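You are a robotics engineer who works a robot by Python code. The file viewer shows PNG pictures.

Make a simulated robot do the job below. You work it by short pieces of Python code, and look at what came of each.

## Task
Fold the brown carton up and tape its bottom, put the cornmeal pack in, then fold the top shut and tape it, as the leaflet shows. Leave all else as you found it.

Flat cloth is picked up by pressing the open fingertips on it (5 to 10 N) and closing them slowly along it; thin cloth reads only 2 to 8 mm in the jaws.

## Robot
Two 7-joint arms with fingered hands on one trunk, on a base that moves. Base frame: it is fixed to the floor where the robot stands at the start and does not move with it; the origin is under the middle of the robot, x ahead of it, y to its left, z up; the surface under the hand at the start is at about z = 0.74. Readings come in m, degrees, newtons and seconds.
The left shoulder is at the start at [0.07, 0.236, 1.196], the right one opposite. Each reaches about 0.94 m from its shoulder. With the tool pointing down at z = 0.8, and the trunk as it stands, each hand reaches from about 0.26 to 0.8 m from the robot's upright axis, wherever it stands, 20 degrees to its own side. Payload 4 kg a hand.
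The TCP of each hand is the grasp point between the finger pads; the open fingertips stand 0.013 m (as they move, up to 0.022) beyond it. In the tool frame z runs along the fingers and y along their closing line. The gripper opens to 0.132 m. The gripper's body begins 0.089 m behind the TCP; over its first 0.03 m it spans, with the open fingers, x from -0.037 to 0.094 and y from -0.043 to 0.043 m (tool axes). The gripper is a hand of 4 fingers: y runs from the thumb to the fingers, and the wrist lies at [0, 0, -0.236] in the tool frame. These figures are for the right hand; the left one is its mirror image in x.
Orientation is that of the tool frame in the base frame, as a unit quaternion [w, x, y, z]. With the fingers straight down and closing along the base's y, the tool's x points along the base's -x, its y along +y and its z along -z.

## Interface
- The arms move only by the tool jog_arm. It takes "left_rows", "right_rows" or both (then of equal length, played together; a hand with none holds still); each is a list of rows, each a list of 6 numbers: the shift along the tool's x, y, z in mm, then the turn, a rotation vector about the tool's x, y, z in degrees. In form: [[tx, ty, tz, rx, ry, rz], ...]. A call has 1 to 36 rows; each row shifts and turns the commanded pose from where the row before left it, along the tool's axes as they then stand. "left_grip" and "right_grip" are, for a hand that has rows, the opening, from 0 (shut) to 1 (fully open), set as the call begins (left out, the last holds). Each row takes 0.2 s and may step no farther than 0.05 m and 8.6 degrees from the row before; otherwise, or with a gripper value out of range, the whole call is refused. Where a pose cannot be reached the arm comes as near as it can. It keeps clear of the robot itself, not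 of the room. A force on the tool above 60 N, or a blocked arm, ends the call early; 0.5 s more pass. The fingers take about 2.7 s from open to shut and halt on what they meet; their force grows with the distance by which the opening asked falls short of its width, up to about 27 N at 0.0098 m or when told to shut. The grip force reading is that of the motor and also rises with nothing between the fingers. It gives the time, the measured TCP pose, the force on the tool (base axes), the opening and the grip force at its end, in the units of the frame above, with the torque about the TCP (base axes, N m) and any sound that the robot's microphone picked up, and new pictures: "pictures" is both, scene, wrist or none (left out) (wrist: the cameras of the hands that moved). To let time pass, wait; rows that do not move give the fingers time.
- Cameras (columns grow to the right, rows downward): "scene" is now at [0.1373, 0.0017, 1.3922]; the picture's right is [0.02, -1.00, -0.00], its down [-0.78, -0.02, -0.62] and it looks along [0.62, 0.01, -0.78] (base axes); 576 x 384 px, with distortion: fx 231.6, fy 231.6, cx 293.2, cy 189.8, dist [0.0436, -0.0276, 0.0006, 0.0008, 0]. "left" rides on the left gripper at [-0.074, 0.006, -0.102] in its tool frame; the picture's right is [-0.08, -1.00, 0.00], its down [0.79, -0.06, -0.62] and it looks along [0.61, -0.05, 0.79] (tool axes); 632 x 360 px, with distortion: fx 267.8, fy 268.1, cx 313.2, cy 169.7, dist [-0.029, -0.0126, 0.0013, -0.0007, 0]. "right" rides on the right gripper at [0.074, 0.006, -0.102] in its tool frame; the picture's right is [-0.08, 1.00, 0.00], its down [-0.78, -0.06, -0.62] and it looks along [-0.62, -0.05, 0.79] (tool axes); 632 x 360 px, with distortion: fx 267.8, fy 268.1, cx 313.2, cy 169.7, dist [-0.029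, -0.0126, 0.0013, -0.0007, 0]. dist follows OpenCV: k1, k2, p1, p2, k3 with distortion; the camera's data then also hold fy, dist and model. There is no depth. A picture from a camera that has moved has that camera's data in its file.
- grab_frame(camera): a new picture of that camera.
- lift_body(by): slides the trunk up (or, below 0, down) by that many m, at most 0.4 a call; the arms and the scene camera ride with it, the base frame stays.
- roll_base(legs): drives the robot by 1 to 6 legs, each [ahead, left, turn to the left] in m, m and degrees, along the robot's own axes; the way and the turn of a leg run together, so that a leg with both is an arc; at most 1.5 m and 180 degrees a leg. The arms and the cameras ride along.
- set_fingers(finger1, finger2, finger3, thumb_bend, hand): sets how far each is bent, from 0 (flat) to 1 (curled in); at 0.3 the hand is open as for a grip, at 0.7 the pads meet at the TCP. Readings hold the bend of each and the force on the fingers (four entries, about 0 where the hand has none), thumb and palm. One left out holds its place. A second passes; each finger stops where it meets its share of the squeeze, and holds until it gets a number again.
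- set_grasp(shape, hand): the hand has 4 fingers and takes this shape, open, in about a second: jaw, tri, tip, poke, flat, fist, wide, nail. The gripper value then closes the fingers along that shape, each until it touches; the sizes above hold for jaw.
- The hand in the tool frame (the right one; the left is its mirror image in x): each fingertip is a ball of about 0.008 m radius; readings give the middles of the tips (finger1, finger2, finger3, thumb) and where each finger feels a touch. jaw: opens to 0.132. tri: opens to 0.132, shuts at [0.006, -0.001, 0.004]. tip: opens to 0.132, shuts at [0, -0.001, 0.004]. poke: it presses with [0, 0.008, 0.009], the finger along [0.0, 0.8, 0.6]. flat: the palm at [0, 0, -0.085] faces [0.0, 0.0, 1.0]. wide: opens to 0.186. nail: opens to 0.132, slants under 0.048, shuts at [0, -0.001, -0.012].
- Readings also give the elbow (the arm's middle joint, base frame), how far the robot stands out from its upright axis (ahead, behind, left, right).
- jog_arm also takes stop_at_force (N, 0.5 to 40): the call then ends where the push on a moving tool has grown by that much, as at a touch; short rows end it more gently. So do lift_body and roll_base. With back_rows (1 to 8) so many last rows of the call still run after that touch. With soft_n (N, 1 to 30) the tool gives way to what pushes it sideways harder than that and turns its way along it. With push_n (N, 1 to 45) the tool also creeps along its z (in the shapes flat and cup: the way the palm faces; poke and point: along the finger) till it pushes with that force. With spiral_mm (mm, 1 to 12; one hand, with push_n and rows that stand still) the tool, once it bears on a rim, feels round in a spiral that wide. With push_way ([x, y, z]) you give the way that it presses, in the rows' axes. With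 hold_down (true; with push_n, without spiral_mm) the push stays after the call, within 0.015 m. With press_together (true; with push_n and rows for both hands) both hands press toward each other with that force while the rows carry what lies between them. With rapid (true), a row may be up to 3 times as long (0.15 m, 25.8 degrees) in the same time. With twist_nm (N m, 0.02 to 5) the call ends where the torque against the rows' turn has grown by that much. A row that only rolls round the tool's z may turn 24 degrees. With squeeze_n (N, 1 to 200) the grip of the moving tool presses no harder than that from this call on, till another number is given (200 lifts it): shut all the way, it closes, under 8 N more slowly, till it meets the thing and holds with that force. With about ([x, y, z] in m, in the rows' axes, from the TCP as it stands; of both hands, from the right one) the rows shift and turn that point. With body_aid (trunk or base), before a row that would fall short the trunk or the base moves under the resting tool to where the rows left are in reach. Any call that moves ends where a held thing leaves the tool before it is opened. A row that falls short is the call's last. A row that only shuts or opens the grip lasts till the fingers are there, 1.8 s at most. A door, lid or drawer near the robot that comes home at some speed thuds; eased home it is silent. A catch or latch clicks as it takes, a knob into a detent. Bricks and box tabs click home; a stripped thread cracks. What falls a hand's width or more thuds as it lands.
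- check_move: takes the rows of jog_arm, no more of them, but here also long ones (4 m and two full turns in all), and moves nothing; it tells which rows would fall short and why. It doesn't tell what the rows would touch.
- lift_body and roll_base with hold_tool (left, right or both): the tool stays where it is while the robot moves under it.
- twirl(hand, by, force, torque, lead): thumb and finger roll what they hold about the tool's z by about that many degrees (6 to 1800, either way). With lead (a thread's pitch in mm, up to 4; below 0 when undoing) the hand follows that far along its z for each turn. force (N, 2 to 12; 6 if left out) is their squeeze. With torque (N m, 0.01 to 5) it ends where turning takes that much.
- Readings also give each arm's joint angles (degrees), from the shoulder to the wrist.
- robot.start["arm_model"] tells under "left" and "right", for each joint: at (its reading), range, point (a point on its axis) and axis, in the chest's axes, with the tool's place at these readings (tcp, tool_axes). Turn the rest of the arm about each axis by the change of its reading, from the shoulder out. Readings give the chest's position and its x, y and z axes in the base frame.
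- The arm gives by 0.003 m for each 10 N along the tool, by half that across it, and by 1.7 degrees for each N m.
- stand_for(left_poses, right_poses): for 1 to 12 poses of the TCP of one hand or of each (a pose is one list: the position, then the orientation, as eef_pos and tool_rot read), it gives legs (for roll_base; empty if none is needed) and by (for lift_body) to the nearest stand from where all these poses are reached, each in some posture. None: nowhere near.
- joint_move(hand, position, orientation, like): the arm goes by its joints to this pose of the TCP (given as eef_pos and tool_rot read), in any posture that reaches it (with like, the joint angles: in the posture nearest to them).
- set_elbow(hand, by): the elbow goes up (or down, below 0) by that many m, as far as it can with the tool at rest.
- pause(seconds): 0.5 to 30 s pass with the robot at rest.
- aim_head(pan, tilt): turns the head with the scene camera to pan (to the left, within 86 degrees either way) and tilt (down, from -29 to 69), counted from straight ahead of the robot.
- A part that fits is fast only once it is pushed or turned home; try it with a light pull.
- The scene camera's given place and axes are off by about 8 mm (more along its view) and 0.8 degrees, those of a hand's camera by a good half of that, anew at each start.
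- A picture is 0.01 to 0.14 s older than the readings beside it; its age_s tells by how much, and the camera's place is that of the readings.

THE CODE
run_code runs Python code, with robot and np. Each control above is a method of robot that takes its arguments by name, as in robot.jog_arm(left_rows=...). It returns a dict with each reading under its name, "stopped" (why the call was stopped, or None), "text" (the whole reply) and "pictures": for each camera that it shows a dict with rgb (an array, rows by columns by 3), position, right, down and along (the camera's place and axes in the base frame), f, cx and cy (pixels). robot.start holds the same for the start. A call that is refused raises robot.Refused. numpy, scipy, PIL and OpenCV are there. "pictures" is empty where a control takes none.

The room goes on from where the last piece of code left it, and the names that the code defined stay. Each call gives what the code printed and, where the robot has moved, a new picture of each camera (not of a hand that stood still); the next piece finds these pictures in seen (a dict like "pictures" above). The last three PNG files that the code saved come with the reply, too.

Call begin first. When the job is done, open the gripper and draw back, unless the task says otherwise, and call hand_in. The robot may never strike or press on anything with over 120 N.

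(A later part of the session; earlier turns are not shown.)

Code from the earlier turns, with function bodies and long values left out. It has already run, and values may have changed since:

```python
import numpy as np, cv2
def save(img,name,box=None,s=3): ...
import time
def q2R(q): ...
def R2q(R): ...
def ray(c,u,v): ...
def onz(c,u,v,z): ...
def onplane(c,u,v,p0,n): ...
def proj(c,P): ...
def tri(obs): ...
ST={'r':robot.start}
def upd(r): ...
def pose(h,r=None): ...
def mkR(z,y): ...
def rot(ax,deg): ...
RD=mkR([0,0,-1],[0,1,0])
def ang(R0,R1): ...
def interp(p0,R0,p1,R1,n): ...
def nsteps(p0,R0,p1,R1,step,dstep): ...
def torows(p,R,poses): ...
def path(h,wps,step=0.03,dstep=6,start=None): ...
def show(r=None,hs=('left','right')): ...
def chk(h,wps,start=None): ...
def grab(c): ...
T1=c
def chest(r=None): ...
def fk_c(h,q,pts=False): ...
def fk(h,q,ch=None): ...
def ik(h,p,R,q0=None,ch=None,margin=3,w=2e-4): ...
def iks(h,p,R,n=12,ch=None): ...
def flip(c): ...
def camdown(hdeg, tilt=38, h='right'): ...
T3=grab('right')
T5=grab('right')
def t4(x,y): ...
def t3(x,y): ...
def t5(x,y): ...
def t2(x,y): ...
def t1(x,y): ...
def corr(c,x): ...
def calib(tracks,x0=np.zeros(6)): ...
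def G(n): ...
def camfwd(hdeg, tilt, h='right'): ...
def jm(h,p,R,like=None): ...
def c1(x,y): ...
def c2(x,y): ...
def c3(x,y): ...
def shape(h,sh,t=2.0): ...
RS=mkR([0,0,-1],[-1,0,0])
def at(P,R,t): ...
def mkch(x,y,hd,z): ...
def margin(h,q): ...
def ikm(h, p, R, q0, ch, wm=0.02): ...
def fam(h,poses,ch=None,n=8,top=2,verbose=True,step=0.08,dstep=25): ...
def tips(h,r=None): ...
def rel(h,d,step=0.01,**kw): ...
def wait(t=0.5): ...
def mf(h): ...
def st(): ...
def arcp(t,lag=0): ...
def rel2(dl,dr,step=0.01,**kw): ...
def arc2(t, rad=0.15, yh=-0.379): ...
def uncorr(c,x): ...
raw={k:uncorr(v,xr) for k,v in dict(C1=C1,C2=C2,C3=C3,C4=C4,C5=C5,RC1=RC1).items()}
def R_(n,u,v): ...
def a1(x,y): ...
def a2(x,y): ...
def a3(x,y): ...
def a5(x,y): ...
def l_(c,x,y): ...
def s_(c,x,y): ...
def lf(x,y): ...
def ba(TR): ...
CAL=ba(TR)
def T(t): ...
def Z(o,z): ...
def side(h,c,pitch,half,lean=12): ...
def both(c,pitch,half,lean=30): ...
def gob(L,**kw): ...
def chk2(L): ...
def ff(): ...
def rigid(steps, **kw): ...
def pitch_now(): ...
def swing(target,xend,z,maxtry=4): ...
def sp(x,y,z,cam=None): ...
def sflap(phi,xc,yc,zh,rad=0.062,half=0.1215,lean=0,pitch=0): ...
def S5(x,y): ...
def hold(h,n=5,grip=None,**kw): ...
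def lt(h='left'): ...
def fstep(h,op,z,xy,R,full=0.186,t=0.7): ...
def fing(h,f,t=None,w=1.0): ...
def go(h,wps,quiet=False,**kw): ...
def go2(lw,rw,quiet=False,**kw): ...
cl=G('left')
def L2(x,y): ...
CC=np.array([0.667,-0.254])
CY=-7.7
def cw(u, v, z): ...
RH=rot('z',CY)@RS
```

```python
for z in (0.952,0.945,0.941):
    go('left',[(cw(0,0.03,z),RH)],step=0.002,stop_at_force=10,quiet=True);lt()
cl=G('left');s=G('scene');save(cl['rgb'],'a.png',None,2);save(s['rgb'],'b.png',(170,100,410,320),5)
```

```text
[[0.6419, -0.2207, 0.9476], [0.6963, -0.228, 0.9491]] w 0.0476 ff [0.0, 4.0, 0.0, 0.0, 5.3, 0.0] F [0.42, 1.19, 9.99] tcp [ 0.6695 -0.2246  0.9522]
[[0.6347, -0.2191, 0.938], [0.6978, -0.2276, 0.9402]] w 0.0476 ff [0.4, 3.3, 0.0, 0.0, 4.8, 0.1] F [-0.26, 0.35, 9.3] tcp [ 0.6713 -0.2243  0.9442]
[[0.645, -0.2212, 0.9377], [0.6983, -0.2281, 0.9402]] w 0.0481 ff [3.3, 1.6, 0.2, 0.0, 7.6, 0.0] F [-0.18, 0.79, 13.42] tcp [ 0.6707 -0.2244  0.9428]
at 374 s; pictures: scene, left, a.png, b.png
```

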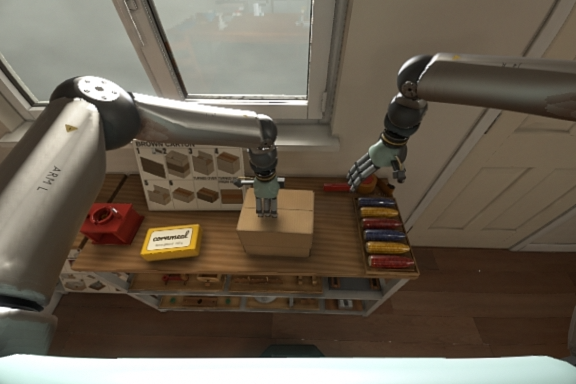

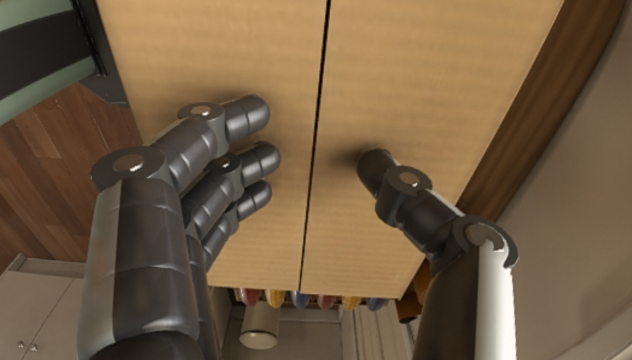

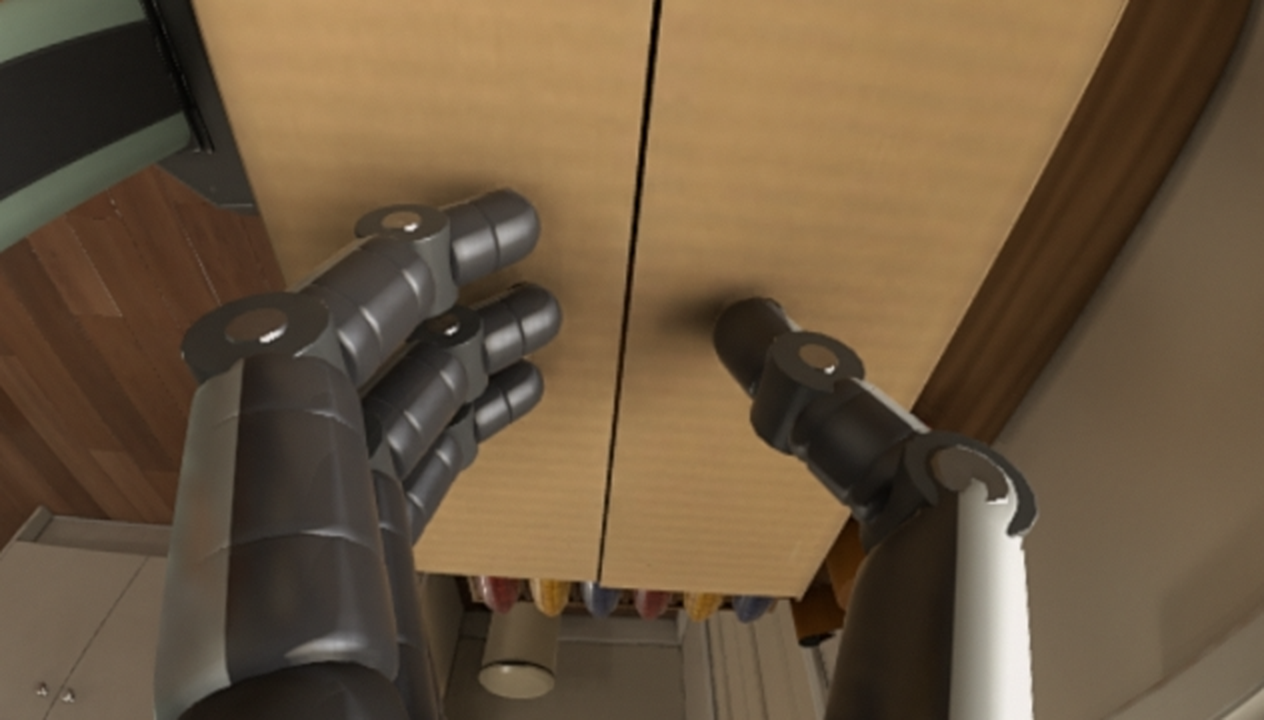

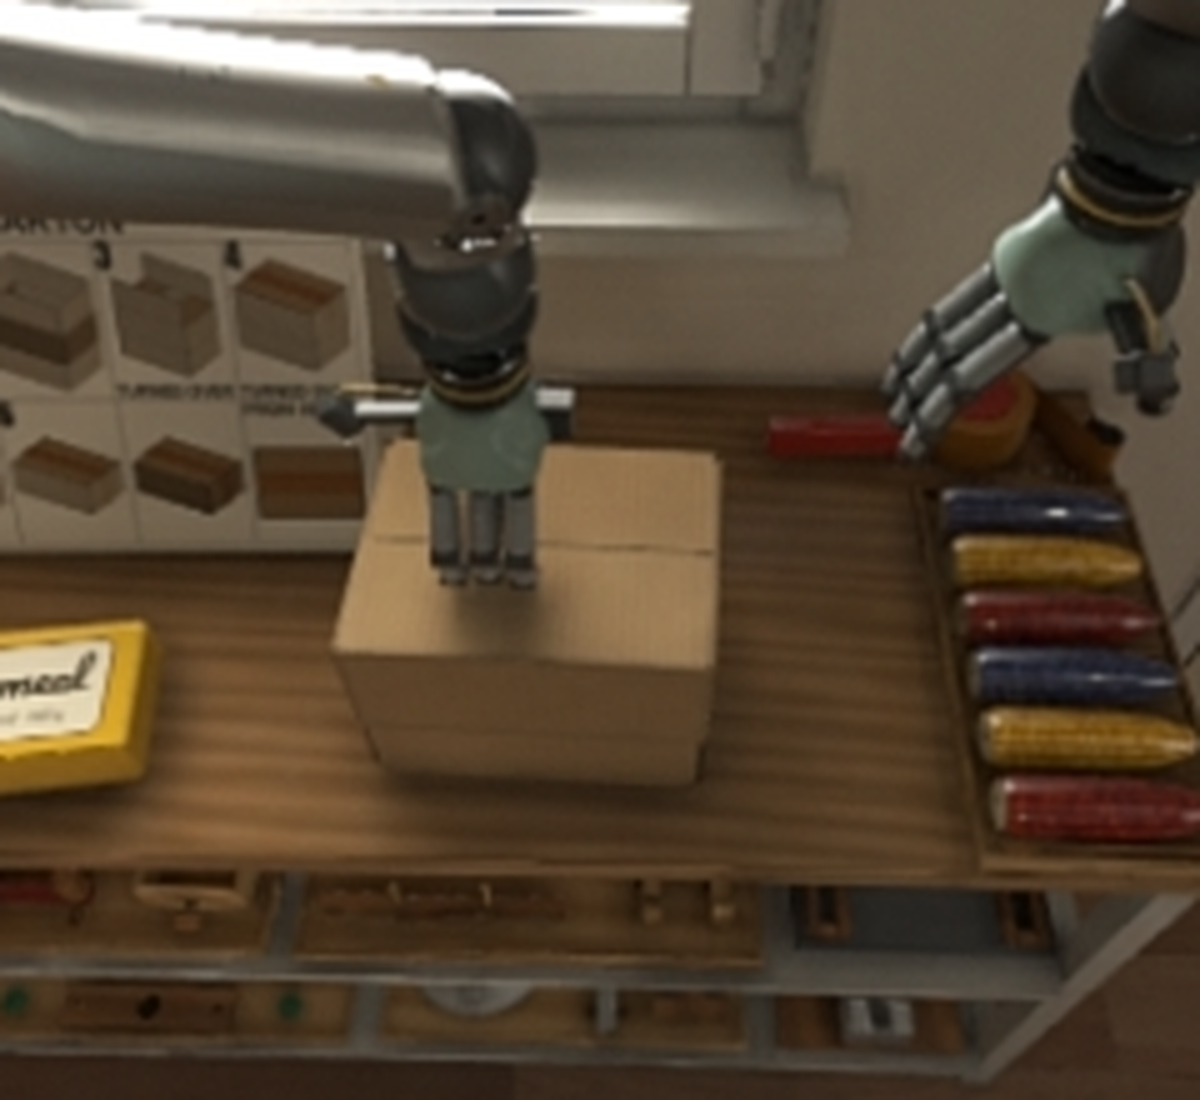

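```python
wait(30);lt()
for k in range(5):
    rel('left',[0,0,0.007],step=0.004,quiet=True);lt()
rel('left',[0,0,0.05],quiet=True)
go('left',[(cw(0,0.085,1.05),RH)])
cl=G('left');s=G('scene');save(cl['rgb'],'a.png',None,2);save(s['rgb'],'b.png',(170,100,410,320),5)
```

```text
[[0.6446, -0.2211, 0.9379], [0.6979, -0.228, 0.9404]] w 0.0487 ff [2.0, 0.1, 6.4, 0.1, 4.4, 0.0] F [-0.83, 0.26, 13.02] tcp [ 0.6703 -0.2243  0.943 ]
[[0.6451, -0.2225, 0.9406], [0.6985, -0.2292, 0.9431]] w 0.0487 ff [1.2, 0.8, 0.0, 0.0, 2.1, 0.0] F [0.21, 0.55, 4.11] tcp [ 0.6708 -0.2256  0.9457]
[[0.6459, -0.2217, 0.9471], [0.7006, -0.2281, 0.9483]] w 0.0493 ff [0.0, 1.4, 0.0, 0.1, 1.5, 0.0] F [-0.32, -0.58, 2.39] tcp [ 0.6716 -0.2248  0.9522]
[[0.6445, -0.222, 0.953], [0.6992, -0.2284, 0.9542]] w 0.0494 ff [0.0, 0.7, 0.0, 0.0, 0.9, 0.0] F [0.07, -0.35, 1.18] tcp [ 0.6702 -0.2251  0.9581]
STOPPED: stopped in row 2 (left hand): the held thing left the tool; the commanded pose is now the measured one
[[0.6451, -0.2221, 0.9588], [0.6984, -0.229, 0.9593]] w 0.0489 ff [0.0, 1.0, 0.1, 0.0, 0.0, 0.0] F [-0.63, 0.08, 1.06] tcp [ 0.6708 -0.2252  0.9639]
[[0.6453, -0.221, 0.9659], [0.6986, -0.2279, 0.9664]] w 0.0489 ff [0.0, 0.0, 0.0, 0.0, 0.0, 0.0] F [0.12, 0.17, -0.14] tcp [ 0.671  -0.2241  0.971 ]
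L [ 0.6764 -0.1683  1.0524] z [-0. -0. -1.] y [-0.99  0.14  0.  ] F [-0.1, 0.4, 0.3] w 0.0489 gf 0.1 ff [0.0, 0.0, 0.0, 0.0, 0.0, 0.0]
at 414 s; pictures: scene, left, a.png, b.png
```

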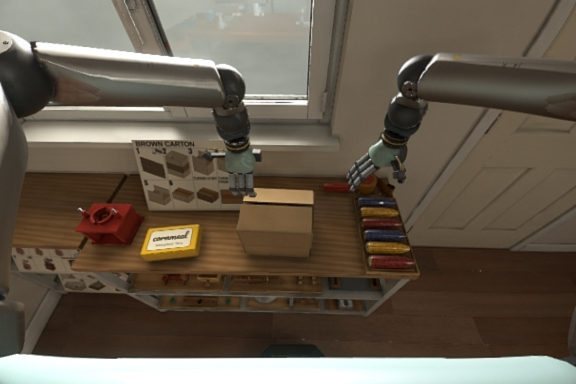

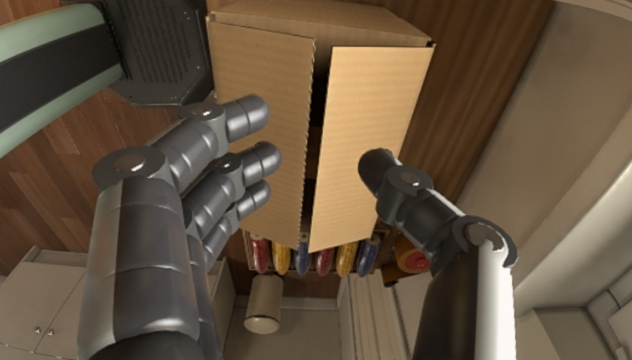

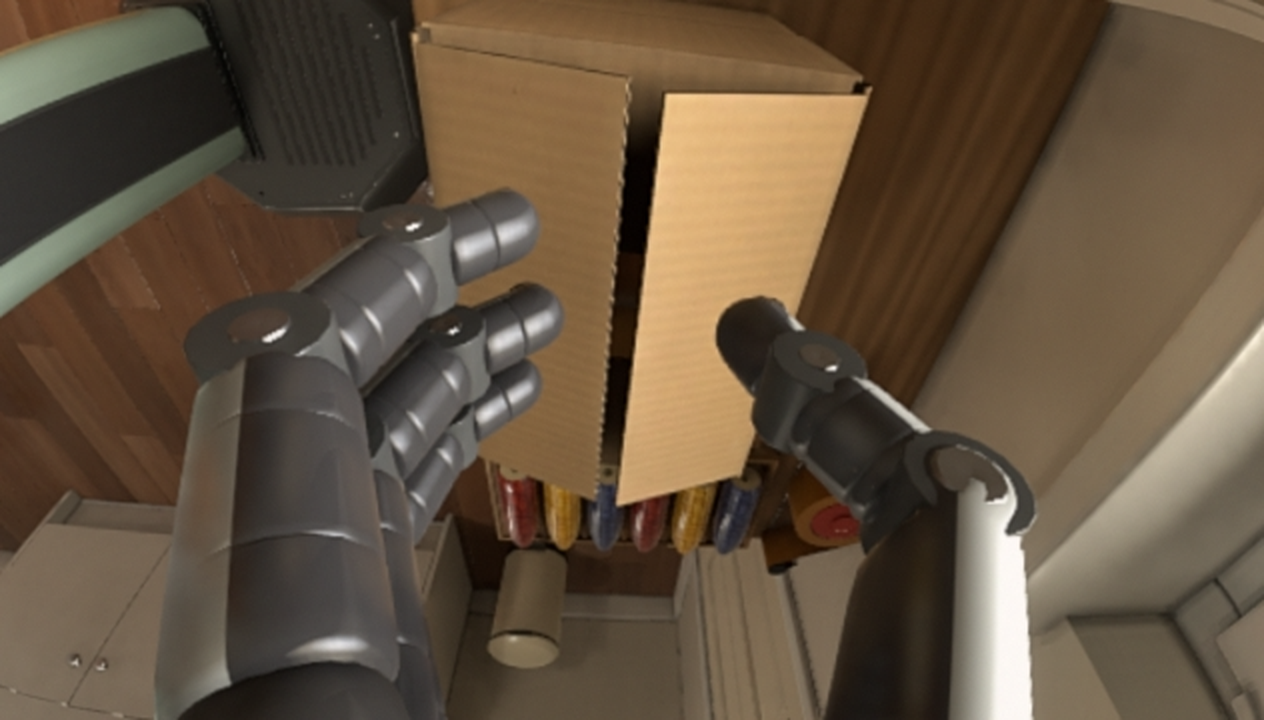

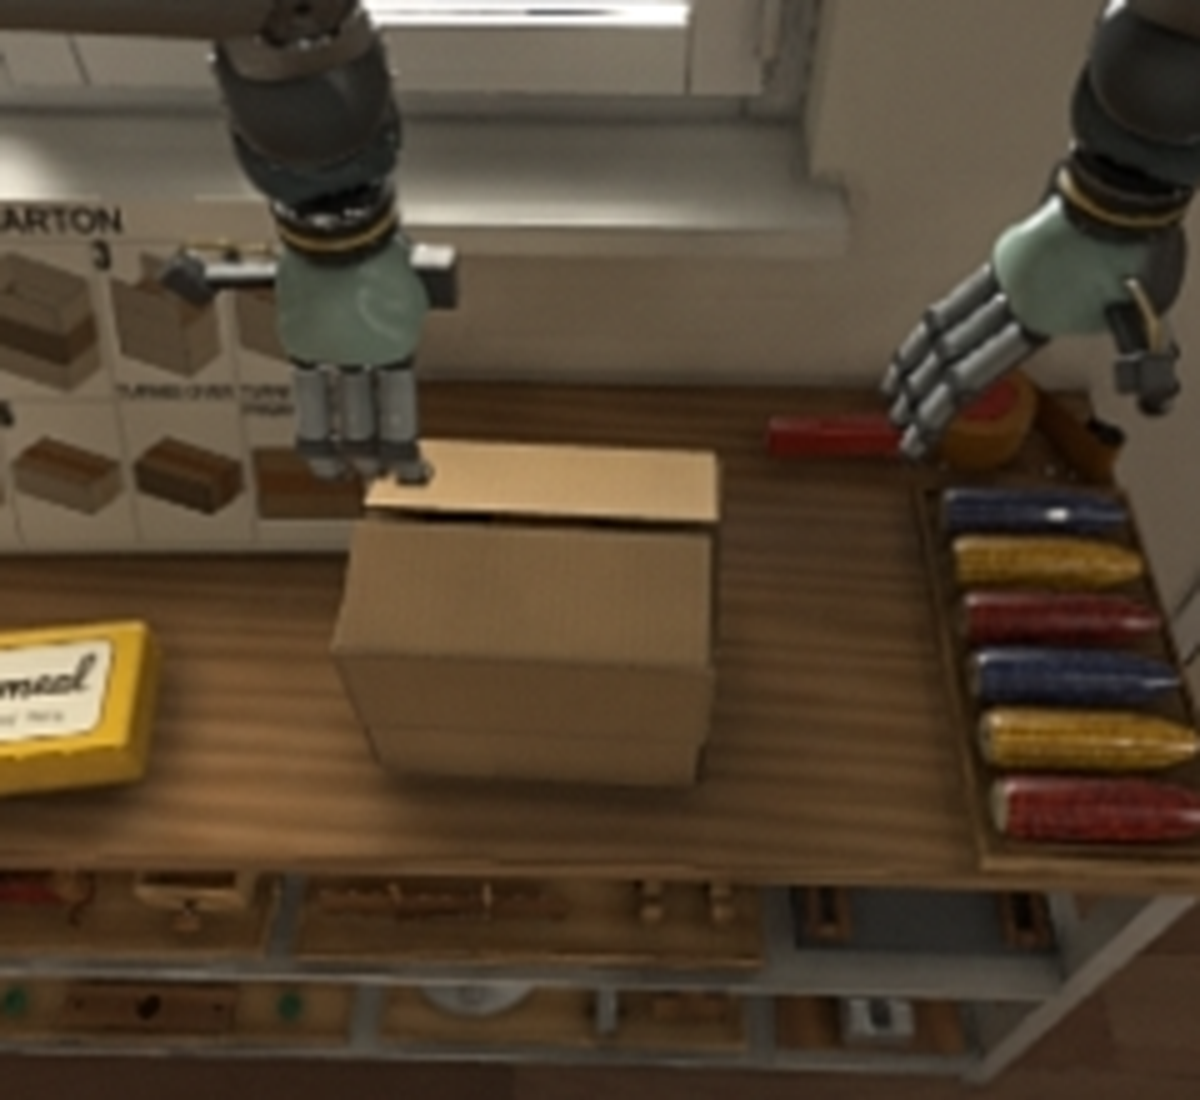

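```python
for n,o in dict(nhL=L2(415,36),fhL=L2(868,89),nhR=S5(713,664),fhR=S5(717,454),nhL2=S5(333,647),fhR2=L2(742,474)).items(): print(n,onz(*o,0.930))
print(tri([L2(617,505),S5(718,519)]),tri([L2(665,93),S5(366,505)]),tri([L2(596,499),S5(710,533)]),tri([L2(629,78),S5(357,521)]))
# sill corner
print('sill',tri([(corr(T1,CAL['right']),631-743/2.5,359-115/2.5),(corr(raw['C3'],CAL['right']),631-1020/2.5,359-211/2.5),S5(850,232)]))
cT5=corr(T5,CAL['right']);cT3=corr(T3,CAL['right'])
print('handle',tri([(cT3,322/2.5,367/2.5),(cT5,589/2.5,362/2.5)]),tri([(cT3,588/2.5,335/2.5),(cT5,1000/2.5,315/2.5)]))
for o in [(588,329),(598,394),(995,283),(1002,348)]: print(onz(cT5,o[0]/2.5,o[1]/2.5,0.784))
cC3=corr(raw['C3'],CAL['right'])
for o in [(991,416),(991,447),(1133,408),(1135,440)]: print('side',onplane(cC3,631-o[0]/2.5,359-o[1]/2.5,[0.866,0,0],[1,0,0]))
```

```text
nhL [ 0.5976 -0.1186  0.93  ]
fhL [ 0.7668 -0.146   0.93  ]
nhR [ 0.5661 -0.3562  0.93  ]
fhR [ 0.7345 -0.3818  0.93  ]
nhL2 [ 0.5976 -0.118   0.93  ]
fhR2 [ 0.7361 -0.3805  0.93  ]
(array([ 0.6559, -0.3696,  0.959 ]), [0.0005, 0.0005]) (array([ 0.6877, -0.1377,  0.9571]), [0.0003, 0.0003]) (array([ 0.6441, -0.3625,  0.9597]), [0.0009, 0.0009]) (array([ 0.6757, -0.1324,  0.9561]), [0.0002, 0.0002])
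sill (array([ 0.9155, -0.512 ,  0.9835]), [0.0105, 0.0046, 0.0074])
handle (array([ 0.8748, -0.4594,  0.7828]), [0.0005, 0.0005]) (array([ 0.8696, -0.5886,  0.7834]), [0.0015, 0.0015])
[ 0.8856 -0.461   0.784 ]
[ 0.8648 -0.4613  0.784 ]
[ 0.881  -0.5885  0.784 ]
[ 0.861  -0.5878  0.784 ]
side [ 0.866  -0.4572  0.7848]
side [ 0.866  -0.4561  0.7573]
side [ 0.866  -0.5905  0.785 ]
side [ 0.866  -0.5917  0.7558]
at 414 s; pictures: none, as the robot has not moved
```

```python
CC=np.array([0.6664,-0.2503]);CY=-7.6
# gun frame: x=u (roller->handle end), y=b (blade side), z=u x b ; origin at the roller centre
gu=np.array([0.033,0.999,0]);gu/=np.linalg.norm(gu);gb=np.array([gu[1],-gu[0],0]);GR0=np.stack([gu,gb,np.cross(gu,gb)],1);GP0=np.array([0.8317,-0.7508,0.7705])
print(GR0,'roll',GR0.T@(np.array([0.8954,-0.6488,0.7705])-GP0),'blade',GR0.T@(np.array([0.8577,-0.7402,0.7705])-GP0),'hroot',GR0.T@(np.array([0.871,-0.589,0.7705])-GP0))
RP=GR0@rot('x',-10);print(RP)
PP=np.array([0.872,-0.549,0.7705])-RP@np.array([0,0,0.003])
GT=(RP.T@(GP0-PP),RP.T@GR0)   # gun pose in the tool
def gunR(lam):
    lam=np.radians(lam);left=rot('z',CY)@np.array([0,1.,0]);up=np.array([0,0,1.])
    u=up*np.cos(lam)+left*np.sin(lam);b=-left*np.cos(lam)+up*np.sin(lam);return np.stack([u,b,np.cross(u,b)],1)
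def toolfor(P,Rg):
    R=Rg@GT[1].T;return (np.array(P)-R@GT[0],R)
def gp(v,z,lam,u=0): return toolfor(cw(u,v,z),gunR(lam))
for x,y,z in [(0.16,-0.35,1.22),(0.16,-0.28,1.22),(0.16,-0.35,1.15),(0.12,-0.35,1.15)]:
    print('pick',x,y,z);fam('right',[(PP+[-0.15,0,0.2],RP),(PP+[-0.02,0,0.06],RP),(PP,RP)],mkch(x,y,-4,z),n=10)
for x,y,z in [(0.09,-0.25,1.376),(0.0,-0.25,1.376),(0.0,-0.15,1.376),(0.0,-0.15,1.28),(0.0,-0.05,1.376)]:
    print('tape',x,y,z);fam('right',[gp(-0.135,0.88,-20),gp(-0.12,0.942,-10),gp(0,0.942,15),gp(0.12,0.942,55),gp(0.135,0.88,60)],mkch(x,y,-4,z),n=10)
    fam('left',[(cw(0,0.06,0.943),RH)],mkch(x,y,-4,z),n=6,top=1)
```

```text
[[ 0.033   0.9995  0.    ]
 [ 0.9995 -0.033   0.    ]
 [ 0.      0.     -1.    ]] roll [0.104  0.0603 0.    ] blade [0.0115 0.0256 0.    ] hroot [0.163  0.0339 0.    ]
[[ 0.033   0.9843  0.1736]
 [ 0.9995 -0.0325 -0.0057]
 [ 0.      0.1736 -0.9848]]
pick 0.16 -0.35 1.22
   m13 [ 118.   29. -120.  102.  -66.   12.  159.] [  85.    6. -120.   39.  -58.   14.  129.] elb [ 0.49 -0.75  1.36] [ 0.56 -0.62  1.18]
pick 0.16 -0.28 1.22
   m17 [ 120.   38. -123.  102.  -67.   11.  150.] [  85.   13. -120.   40.  -57.   14.  123.] elb [ 0.46 -0.73  1.35] [ 0.55 -0.59  1.18]
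pick 0.16 -0.35 1.15
   m14 [ 128.   28. -122.  101.  -67.   21.  158.] [  94.    9. -122.   49.  -60.   17.  134.] elb [ 0.46 -0.75  1.34] [ 0.56 -0.64  1.16]
pick 0.12 -0.35 1.15
   m7 [ 125.   24. -123.   91.  -67.   23.  153.] [  90.   -4. -140.   25.  -54.   38.  134.] elb [ 0.44 -0.72  1.33] [ 0.52 -0.57  1.13]
tape 0.09 -0.25 1.376
   none
   m23 [  94.   14. -122.   77.  -61.   11.  -28.] [  94.   14. -122.   77.  -61.   11.  -28.] elb [0.52 0.01 1.39] [0.52 0.01 1.39]
tape 0.0 -0.25 1.376
   none
   m18 [  88.    1. -123.   41.  -66.   23.  -48.] [  88.    1. -123.   41.  -66.   23.  -48.] elb [ 0.43 -0.06  1.35] [ 0.43 -0.06  1.35]
tape 0.0 -0.15 1.376
   none
   m1 [ 83. -21. 146.  20.  54.  49.  67.] [ 83. -21. 146.  20.  54.  49.  67.] elb [ 0.4  -0.05  1.31] [ 0.4  -0.05  1.31]
tape 0.0 -0.15 1.28
   none
   m8 [  98.  -15. -139.   34.  -63.   45.  -36.] [  98.  -15. -139.   34.  -63.   45.  -36.] elb [ 0.41 -0.05  1.3 ] [ 0.41 -0.05  1.3 ]
tape 0.0 -0.05 1.376
   none
   none
at 414 s; pictures: none, as the robot has not moved
```

```python
def setgrip(opt,tilt=10):
    global RP,PP,GT
    RP=GR0@rot('x',-tilt)@(rot('z',180) if opt==2 else np.eye(3))
    PP=np.array([0.872,-0.549,0.7705])-RP@np.array([0,0,0.003]);GT=(RP.T@(GP0-PP),RP.T@GR0)
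def stroke(zt=0.93): return [gp(-0.135,zt-0.05,-20),gp(-0.12,zt+0.012,-10),gp(0,zt+0.012,15),gp(0.12,zt+0.012,55),gp(0.135,zt-0.05,60)]
for opt in (1,2):
    setgrip(opt);print('OPTION',opt)
    print('pick');fam('right',[(PP+[-0.1,0,0.15],RP),(PP,RP)],mkch(0.16,-0.28,-4,1.22),n=8)
    for x,y,z in [(0.09,-0.25,1.376),(0.03,-0.22,1.376),(0.03,-0.22,1.45),(0.03,-0.22,1.27)]:
        print('tape',x,y,z);fam('right',stroke(),mkch(x,y,-4,z),n=10)
setgrip(1)
for p,R in stroke():
    print(p);fam('right',[(p,R)],mkch(0.03,-0.22,-4,1.376),n=10,top=3)
```

```text
OPTION 1
pick
   m20 [ 110.   33. -122.   89.  -64.   10.  144.] [  85.   13. -120.   40.  -57.   14.  123.] elb [ 0.49 -0.7   1.31] [ 0.55 -0.59  1.18]
tape 0.09 -0.25 1.376
   none
tape 0.03 -0.22 1.376
   none
tape 0.03 -0.22 1.45
   none
tape 0.03 -0.22 1.27
   none
OPTION 2
pick
   m21 [ 111.   32. -123.   89.  -63.   10.  -36.] [  85.   13. -120.   40.  -57.   14.  -57.] elb [ 0.49 -0.7   1.32] [ 0.55 -0.59  1.18]
tape 0.09 -0.25 1.376
   none
tape 0.03 -0.22 1.376
   none
tape 0.03 -0.22 1.45
   none
tape 0.03 -0.22 1.27
   none
[ 0.6323 -0.4834  1.0595]
   m34 [ -3.  14. -32. 110.  47. -18. 110.] [ -3.  14. -32. 110.  47. -18. 110.] elb [ 0.09 -0.53  1.04] [ 0.09 -0.53  1.04]
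   m11 [  84.   29. -129.  109.  -58. -104.  -64.] [  84.   29. -129.  109.  -58. -104.  -64.] elb [ 0.38 -0.63  1.32] [ 0.38 -0.63  1.32]
[ 0.6386 -0.4361  1.1362]
   m28 [  3.   8. -37. 116.  55. -23.  86.] [  3.   8. -37. 116.  55. -23.  86.] elb [ 0.13 -0.49  1.03] [ 0.13 -0.49  1.03]
   m10 [  87.   32. -119.  117.  -43. -105. -100.] [  87.   32. -119.  117.  -43. -105. -100.] elb [ 0.38 -0.64  1.34] [ 0.38 -0.64  1.34]
[ 0.6662 -0.2295  1.1467]
   m6 [ 14. -17. -51.  87.  67.  -6.  58.] [ 14. -17. -51.  87.  67.  -6.  58.] elb [ 0.19 -0.34  1.07] [ 0.19 -0.34  1.07]
   m5 [  78.    3. -110.   93.  -30. -110. -144.] [  78.    3. -110.   93.  -30. -110. -144.] elb [ 0.42 -0.47  1.29] [ 0.42 -0.47  1.29]
[0.6988 0.0151 1.0856]
   none
[0.7024 0.0418 1.0102]
   none
at 414 s; pictures: none, as the robot has not moved
```

```python
def follow(h,ps,q,ch):
    q,e,a=ikm(h,*ps[0],np.array(q,float),ch);q,e,a=ikm(h,*ps[0],q,ch);Q=[q];m=margin(h,q) if e<0.003 and a<1 else -100*e-a
    for p,R in ps[1:]:
        q,e,a=ikm(h,p,R,q,ch);Q.append(q);m=min(m,margin(h,q) if e<0.003 and a<1 else -100*e-a)
    return m,Q
t0=time.time();res=[]
setgrip(1,8)
SP=stroke();SP=[SP[0]]+path('right',SP[1:],0.13,30,start=SP[0])
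RHl=rot('z',CY)@rot('x',-10)@RS
for hd in (-5,-20,-35):
  for y in (-0.15,-0.05,0.05,0.15):
    for dx in (0.08,0.18):
      for z in (1.30,1.42):
        x=dx+0.11*y;ch=mkch(x,y,hd,z)
        m1,Q=follow('right',SP,[5,25,-35,100,30,-20,110],ch)
        m2,Q2=follow('left',[(cw(0,0.06,0.943),RHl)],[90,15,-120,70,-60,10,-30],ch)
        res.append((round(min(m1,m2)),round(m1),round(m2),hd,round(x,2),y,z,Q[0].round(0),Q[-1].round(0)))
res.sort(key=lambda r:-r[0])
for r in res[:10]: print(r)
print(time.time()-t0)
```

```text
(18, 18, 30, -35, 0.2, 0.15, 1.42, array([ 10.,  32., -17.,  84.,  -6.,   6., 142.]), array([  7.,  -5., -76.,  71.,  54.,  10.,  44.]))
(17, 17, 29, -35, 0.2, 0.15, 1.3, array([ 10.,  28.,  -1.,  99., -22., -10., 143.]), array([  9.,  -1., -78.,  95.,  55.,  -5.,  29.]))
(13, 13, 26, -35, 0.1, 0.15, 1.3, array([ 26.,  25., -17.,  84., -14., -10., 142.]), array([ 25., -10., -82.,  73.,  57., -12.,  46.]))
(8, 8, 26, -20, 0.19, 0.05, 1.42, array([-16.,  36.,  -9., 105.,  12.,  -1., 143.]), array([ -2., -15., -63.,  65.,  58.,  21.,  37.]))
(8, 8, 28, -35, 0.19, 0.05, 1.3, array([  5.,  31., -17., 112.,  -5., -19., 143.]), array([  3., -15., -80.,  81.,  57.,   2.,  25.]))
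(6, 6, 24, -20, 0.09, 0.05, 1.3, array([  3.,  33.,  -8., 108.,   1., -20., 142.]), array([ 16., -17., -68.,  70.,  61.,  -2.,  33.]))
(6, 6, 27, -20, 0.19, 0.05, 1.3, array([-16.,  31.,   8., 121.,  -6., -17., 144.]), array([ -1., -11., -68.,  90.,  59.,   6.,  19.]))
(6, 6, 9, -20, 0.2, 0.15, 1.3, array([ -8.,  26.,  26., 109., -28., -10., 144.]), array([ -1.,   3., -64., 104.,  55.,   0.,  22.]))
(5, 21, 5, -20, 0.2, 0.15, 1.42, array([-12.,  33.,   8.,  93.,  -7.,   7., 143.]), array([ -2.,   0., -61.,  81.,  54.,  14.,  38.]))
(3, 12, 3, -5, 0.19, 0.05, 1.42, array([-36.,  28.,  15., 111.,  10.,   3., 143.]), array([ -7., -11., -51.,  75.,  59.,  22.,  33.]))
24.263997316360474
at 414 s; pictures: none, as the robot has not moved
```

```python
setgrip(1,9)
go('left',[([0.58,0.05,1.15],RH)],quiet=True)
shape('left','jaw',0.5)
chk('right',[([0.62,-0.53,1.13],rot('z',-45)@RD),([0.62,-0.53,1.13],RP)])
go('right',[([0.62,-0.53,1.13],rot('z',-45)@RD),([0.62,-0.53,1.13],RP)],grip=0.5);print(ST['r']['right_joint angles'])
r=upd(robot.lift_body(by=-0.15));print(r['chest position'])
r=upd(robot.roll_base(legs=[[0.075,-0.022,0]]));print(r['robot x, y, heading']);show()
```

```text
every row is in reach
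right fingertips at the last pose, as now bent (base frame): [[0.694, -0.509, 1.137], [0.693, -0.532, 1.137], [0.692, -0.555, 1.137], [0.546, -0.527, 1.115]]
R [ 0.6184 -0.5294  1.1295] z [ 0.16 -0.   -0.99] y [ 0.99 -0.04  0.16] F [0.4, -1.0, -0.6] w 0.066 gf 0.2 ff [0.0, 0.0, 0.0, 0.0, 0.1, 0.0]
[118.4, 43.6, -116.0, 108.4, -73.4, 9.3, 150.7]
[0.0923, -0.2489, 1.2194]
[0.1605, -0.2768, -4.4]
L [0.6508 0.0224 0.9976] z [-0. -0. -1.] y [-0.99  0.14 -0.  ] F [-0.9, 0.4, -0.3] w 0.1314 gf 0.0 ff [0.0, 0.0, 0.0, 0.0, 0.1, 0.0]
R [ 0.6919 -0.5582  0.981 ] z [ 0.15 -0.01 -0.99] y [ 0.99 -0.03  0.16] F [-0.1, -1.0, 0.1] w 0.066 gf 0.1 ff [0.0, 0.0, 0.0, 0.0, 0.0, 0.1]
at 426 s; pictures: scene, right, left
```

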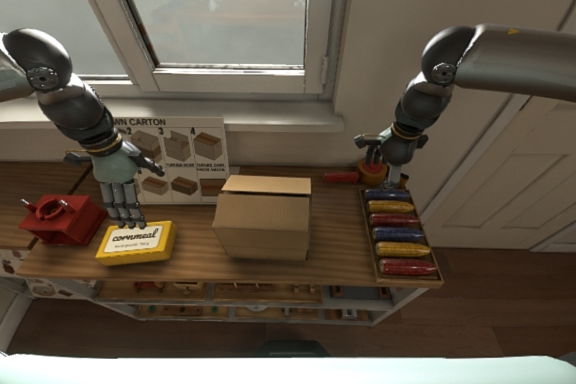

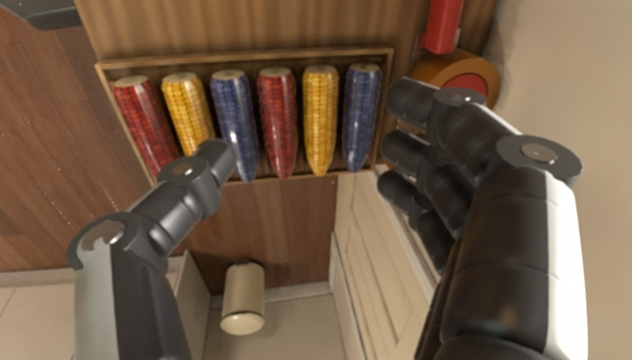

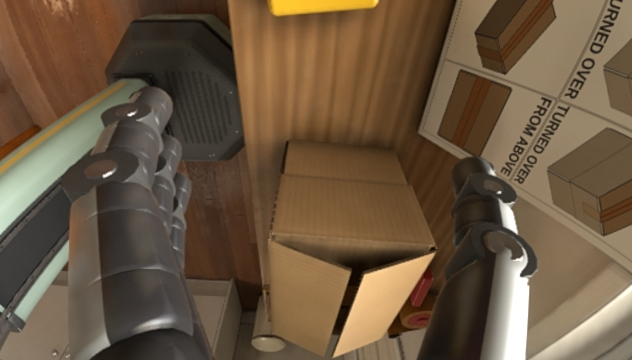

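```python
chk('right',[(PP+[-0.06,0,0.10],RP),(PP+[-0.006,0,0.04],RP),(PP,RP)])
go('right',[(PP+[-0.06,0,0.10],RP)],quiet=True)
go('right',[(PP+[-0.006,0,0.04],RP)],step=0.01,stop_at_force=5);wait();print(PP,tips('right'))
c=G('right');im=c['rgb'].copy()
for P in [(0.8856,-0.461,0.784),(0.881,-0.5885,0.784),(0.861,-0.5878,0.784),(0.8954,-0.6488,0.7998),(0.8317,-0.7508,0.797)]:
    u,v=proj(c,P)[0];cv2.circle(im,(int(round(u)),int(round(v))),2,(0,255,0),-1)
save(im,'a.png',None,2)
```

```text
every row is in reach
right fingertips at the last pose, as now bent (base frame): [[0.914, -0.526, 0.774], [0.913, -0.549, 0.774], [0.912, -0.572, 0.774], [0.83, -0.546, 0.762]]
R [ 0.8643 -0.5508  0.8129] z [ 0.16 -0.   -0.99] y [ 0.99 -0.03  0.16] F [-0.2, -0.1, 0.1] w 0.066 gf 0.0 ff [0.0, 0.0, 0.0, 0.0, 0.0, 0.0]
[ 0.8715 -0.549   0.7735] [[ 0.906  -0.5289  0.8141]
 [ 0.9056 -0.5521  0.8139]
 [ 0.9051 -0.5753  0.8137]
 [ 0.8226 -0.5491  0.802 ]]
at 433 s; pictures: scene, right, a.png
```

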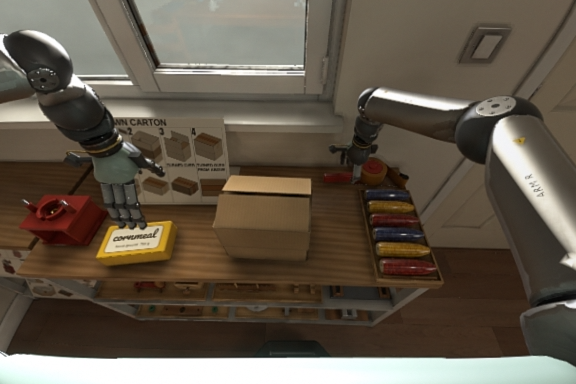

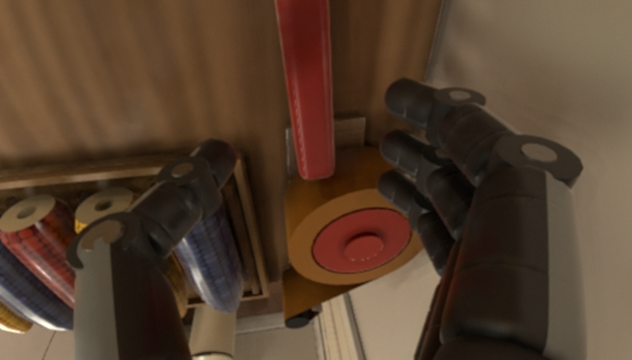

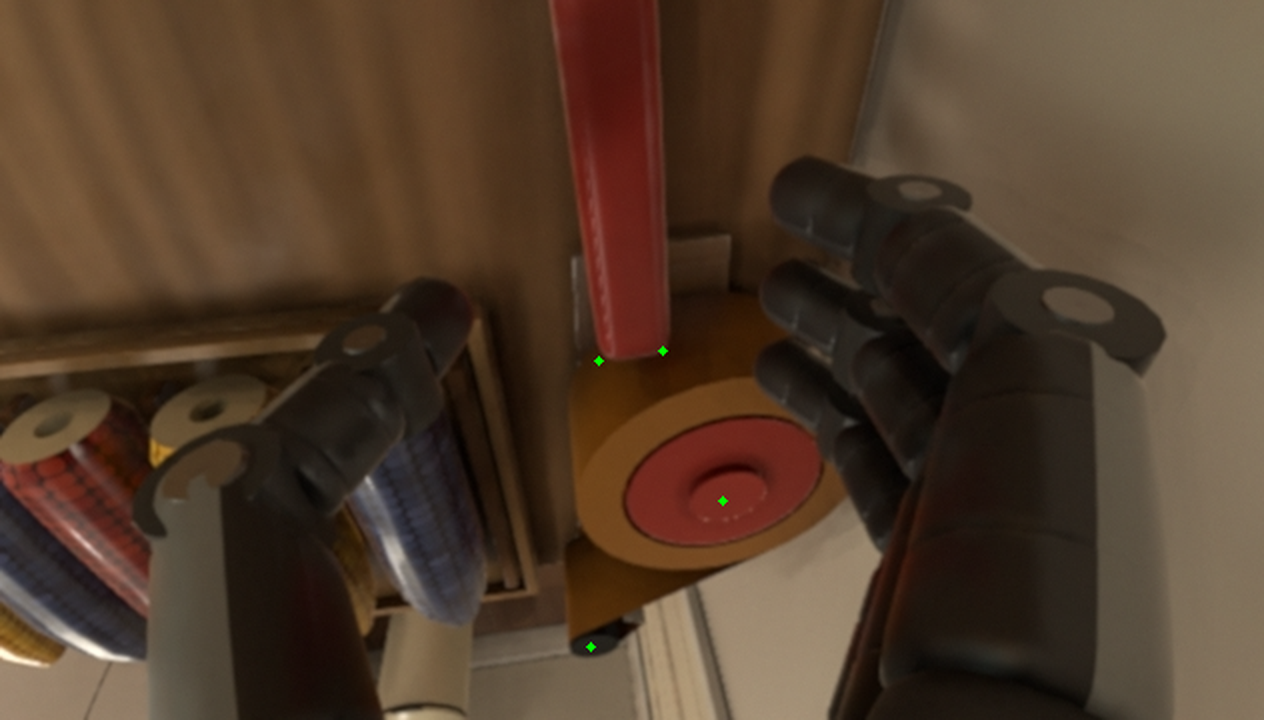

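```python
go('right',[(PP+[0.0005,0,-0.001],RP)],step=0.005,stop_at_force=4);wait();print(tips('right'))
hold('right',4,0.25);wait(0.7)
hold('right',6,0.0);r=wait(1);show(hs=('right',));print(r['right_fingertips'],r.get('right_touch'),r['right_torque'])
PICK=pose('right')
c=G('right');im=c['rgb'].copy()
for P in [(0.8856,-0.461,0.784),(0.881,-0.5885,0.784),(0.861,-0.5878,0.784),(0.8954,-0.6488,0.7998),(0.8317,-0.7508,0.797)]:
    u,v=proj(c,P)[0];cv2.circle(im,(int(round(u)),int(round(v))),2,(0,255,0),-1)
save(im,'a.png',None,2);GRIP0=c
```

```text
R [ 0.8726 -0.5477  0.7716] z [ 0.16 -0.01 -0.99] y [ 0.99 -0.03  0.16] F [-0.3, 0.1, -0.6] w 0.066 gf 0.1 ff [0.0, 0.1, 0.0, 0.0, 0.0, 0.0]
[[ 0.9139 -0.5258  0.7725]
 [ 0.9135 -0.549   0.7723]
 [ 0.913  -0.5722  0.7721]
 [ 0.8305 -0.546   0.7604]]
R [ 0.8722 -0.5478  0.7716] z [ 0.16  0.   -0.99] y [ 0.99 -0.03  0.16] F [0.5, 0.2, -0.9] w 0.0177 gf 26.8 ff [7.9, 8.1, 8.3, 0.1, 24.4, 0.0]
[[0.023, 0.0152, 0.005], [-0.0002, 0.0157, 0.0051], [-0.0232, 0.0161, 0.0045], [-0.0004, -0.0182, 0.0031]] [[0.0237, 0.01, 0.004], [-0.0002, 0.0101, 0.0037], [-0.0222, 0.0102, 0.0041], [0.0001, -0.0124, 0.0043]] [0.04, 0.04, -0.03]
at 442 s; pictures: scene, right, a.png
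```

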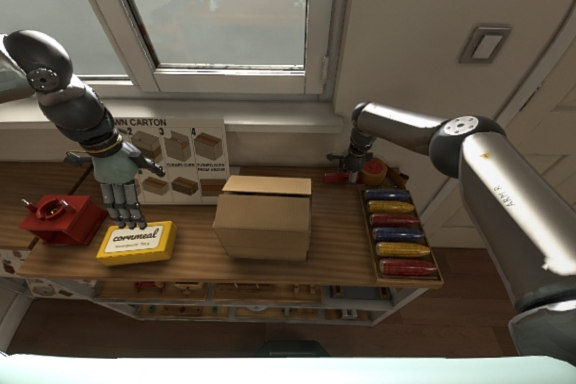

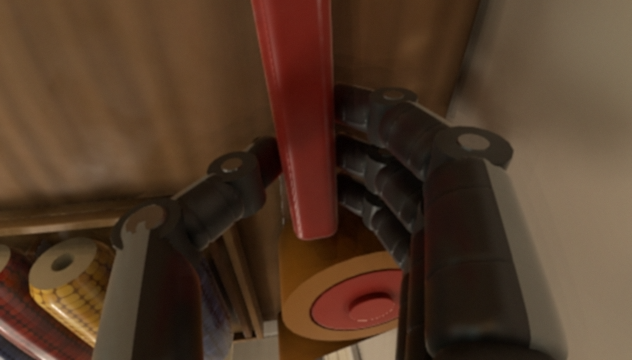

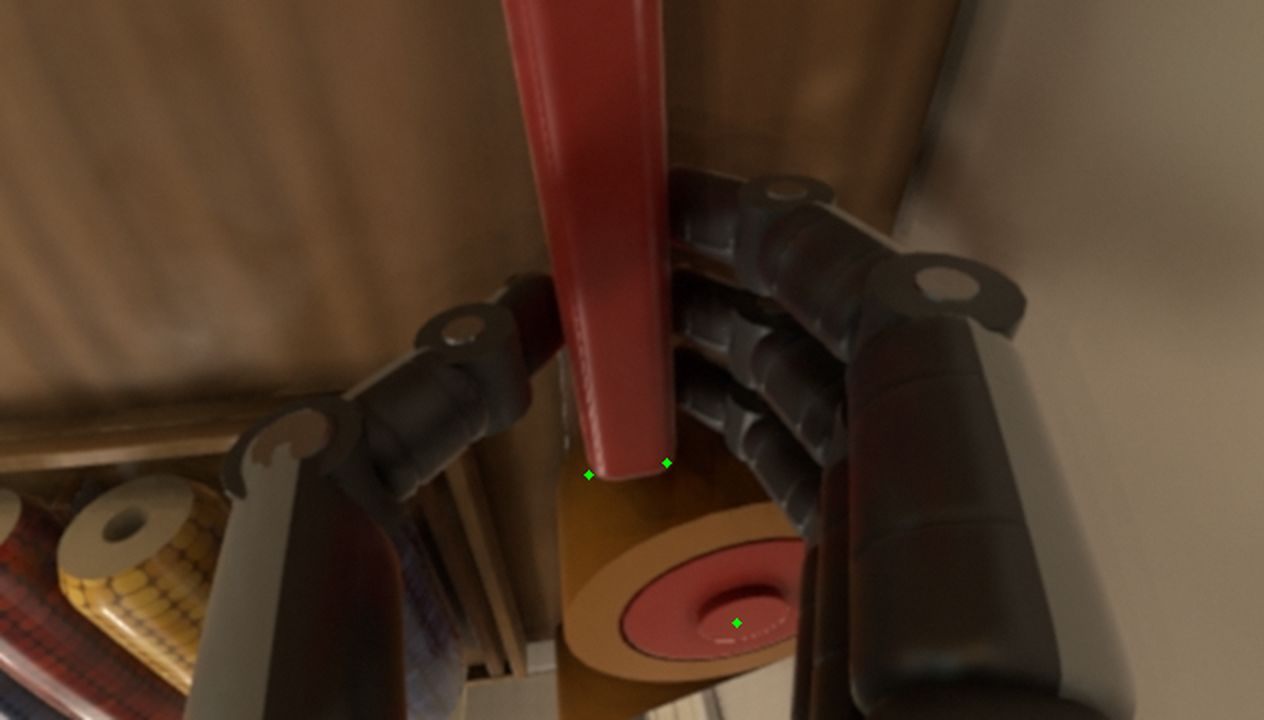

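```python
def gdraw(name='a.png'):
    c=G('right');im=c['rgb'].copy();p,R=pose('right');Pg=p+R@GT[0];Rg=R@GT[1]
    for P in GPTS:
        u,v=proj(c,Pg+Rg@P)[0];cv2.circle(im,(int(round(u)),int(round(v))),2,(0,255,0),-1)
    save(im,name,None,2);return c
GT=(PICK[1].T@(GP0-PICK[0]),PICK[1].T@GR0)
GPTS=[GR0.T@(np.array(P)-GP0) for P in [(0.8856,-0.461,0.784),(0.881,-0.5885,0.784),(0.861,-0.5878,0.784),(0.8954,-0.6488,0.7998),(0.8317,-0.7508,0.797)]]
rel('right',[0,0,0.008],step=0.002);r=wait();print(mf('right'),r['right_torque'])
rel('right',[-0.001,0,0.014],step=0.003);r=wait();print(mf('right'),r['right_torque'])
gdraw();s=G('scene');save(s['rgb'],'b.png',(290,120,450,220),7)
```

```text
R [ 0.8715 -0.5474  0.7798] z [ 0.16  0.   -0.99] y [ 0.99 -0.04  0.16] F [-0.1, 0.2, -3.9] w 0.0178 gf 27.2 ff [9.1, 8.2, 8.0, 0.1, 25.7, 0.1]
[-0.45, 0.27, -3.38] [0.14, 0.12, -0.02]
R [ 0.8715 -0.5481  0.7932] z [ 0.15  0.   -0.99] y [ 0.99 -0.03  0.15] F [0.2, 0.5, -3.7] w 0.0181 gf 27.2 ff [9.3, 8.1, 8.4, 0.0, 25.8, 0.0]
[-0.09, 0.21, -3.5] [0.29, 0.08, 0.0]
at 445 s; pictures: scene, right, a.png, b.png
```

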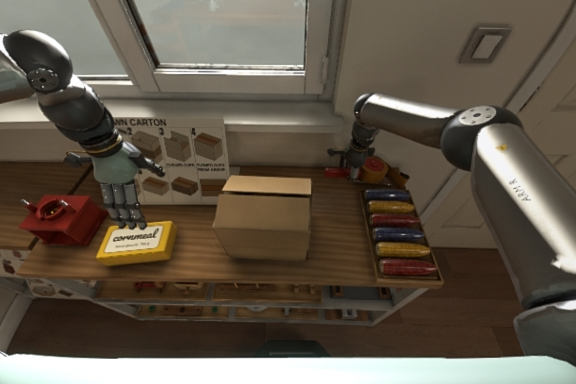

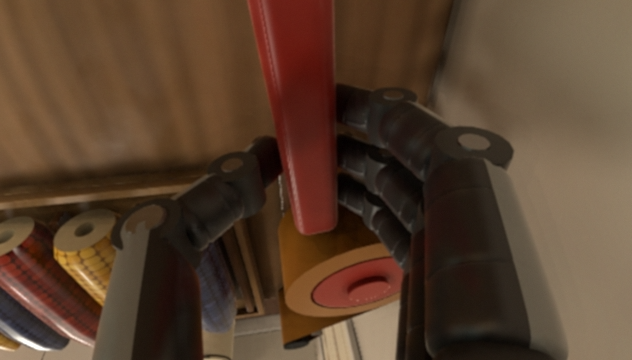

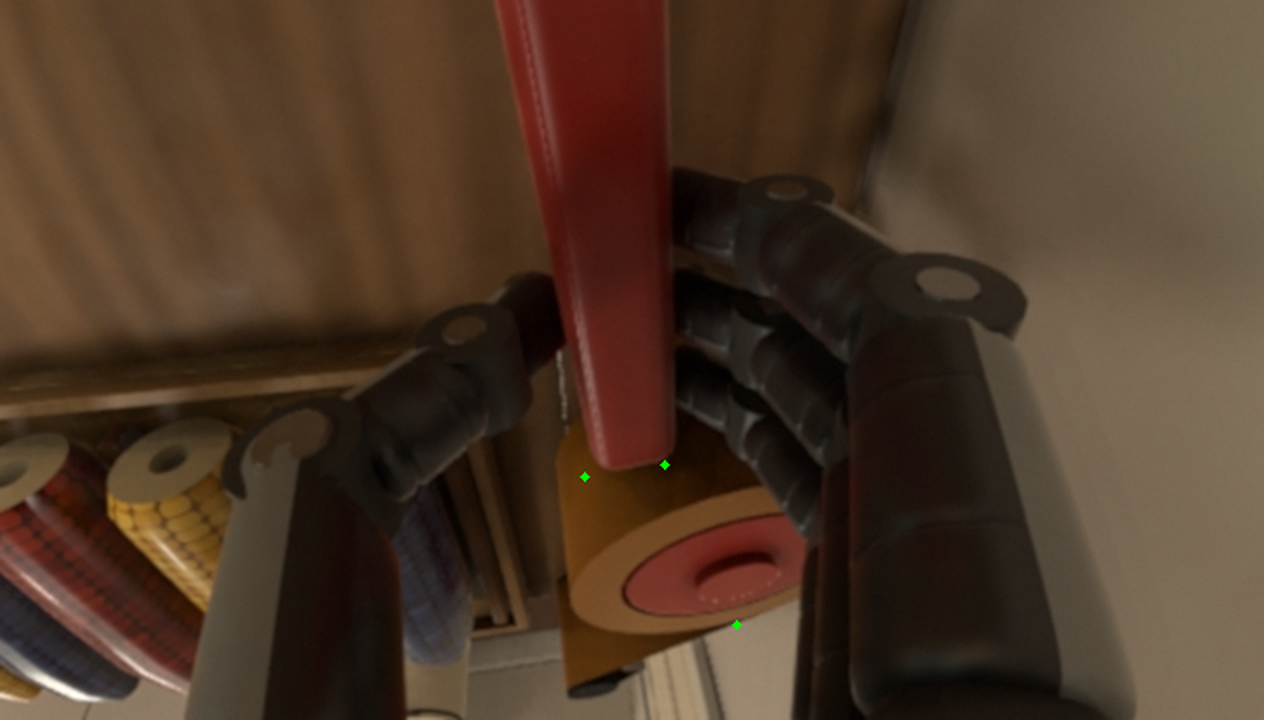

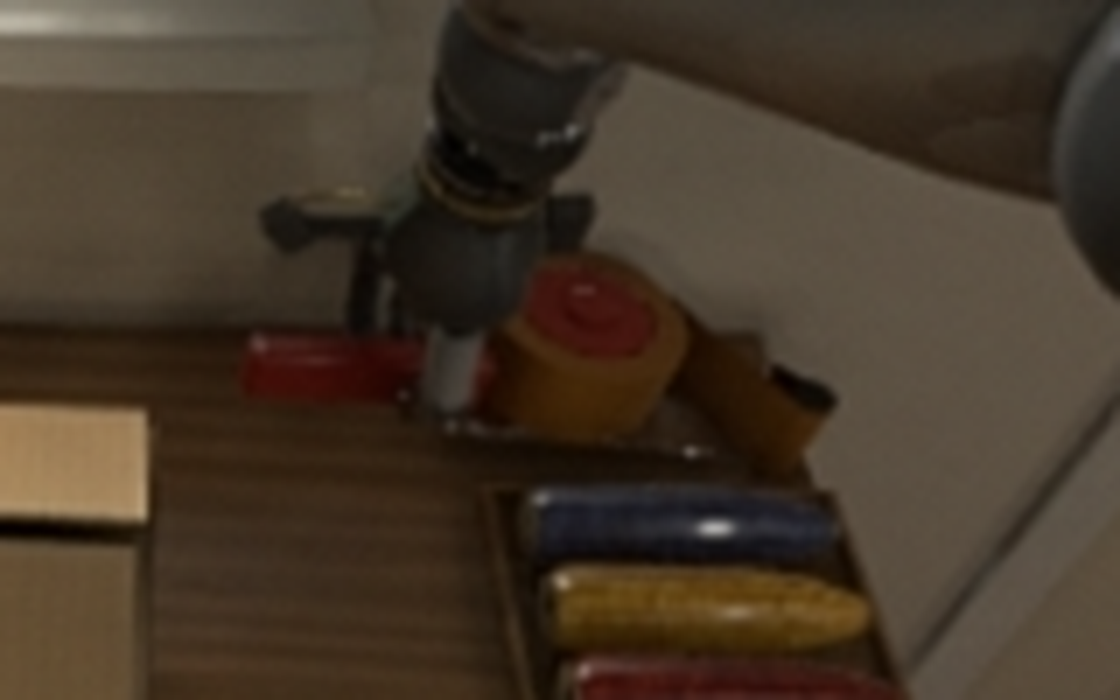

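```python
rel('right',[-0.001,0,0.012],step=0.002);r=wait();print(mf('right'),r['right_torque'])
gdraw();r=wait(2);print(mf('right'),r['right_torque']);gdraw('c.png');s=G('scene');save(s['rgb'],'b.png',(290,120,450,220),7)
```

```text
R [ 0.869  -0.5468  0.8051] z [ 0.16 -0.   -0.99] y [ 0.99 -0.03  0.16] F [-0.6, -0.3, -3.7] w 0.018 gf 27.1 ff [8.6, 8.1, 8.6, 0.1, 25.1, 0.0]
[0.1, 0.52, -3.5] [0.31, 0.09, -0.01]
[-0.08, 0.25, -3.84] [0.3, 0.1, 0.01]
at 449 s; pictures: scene, right, a.png, c.png, b.png
```

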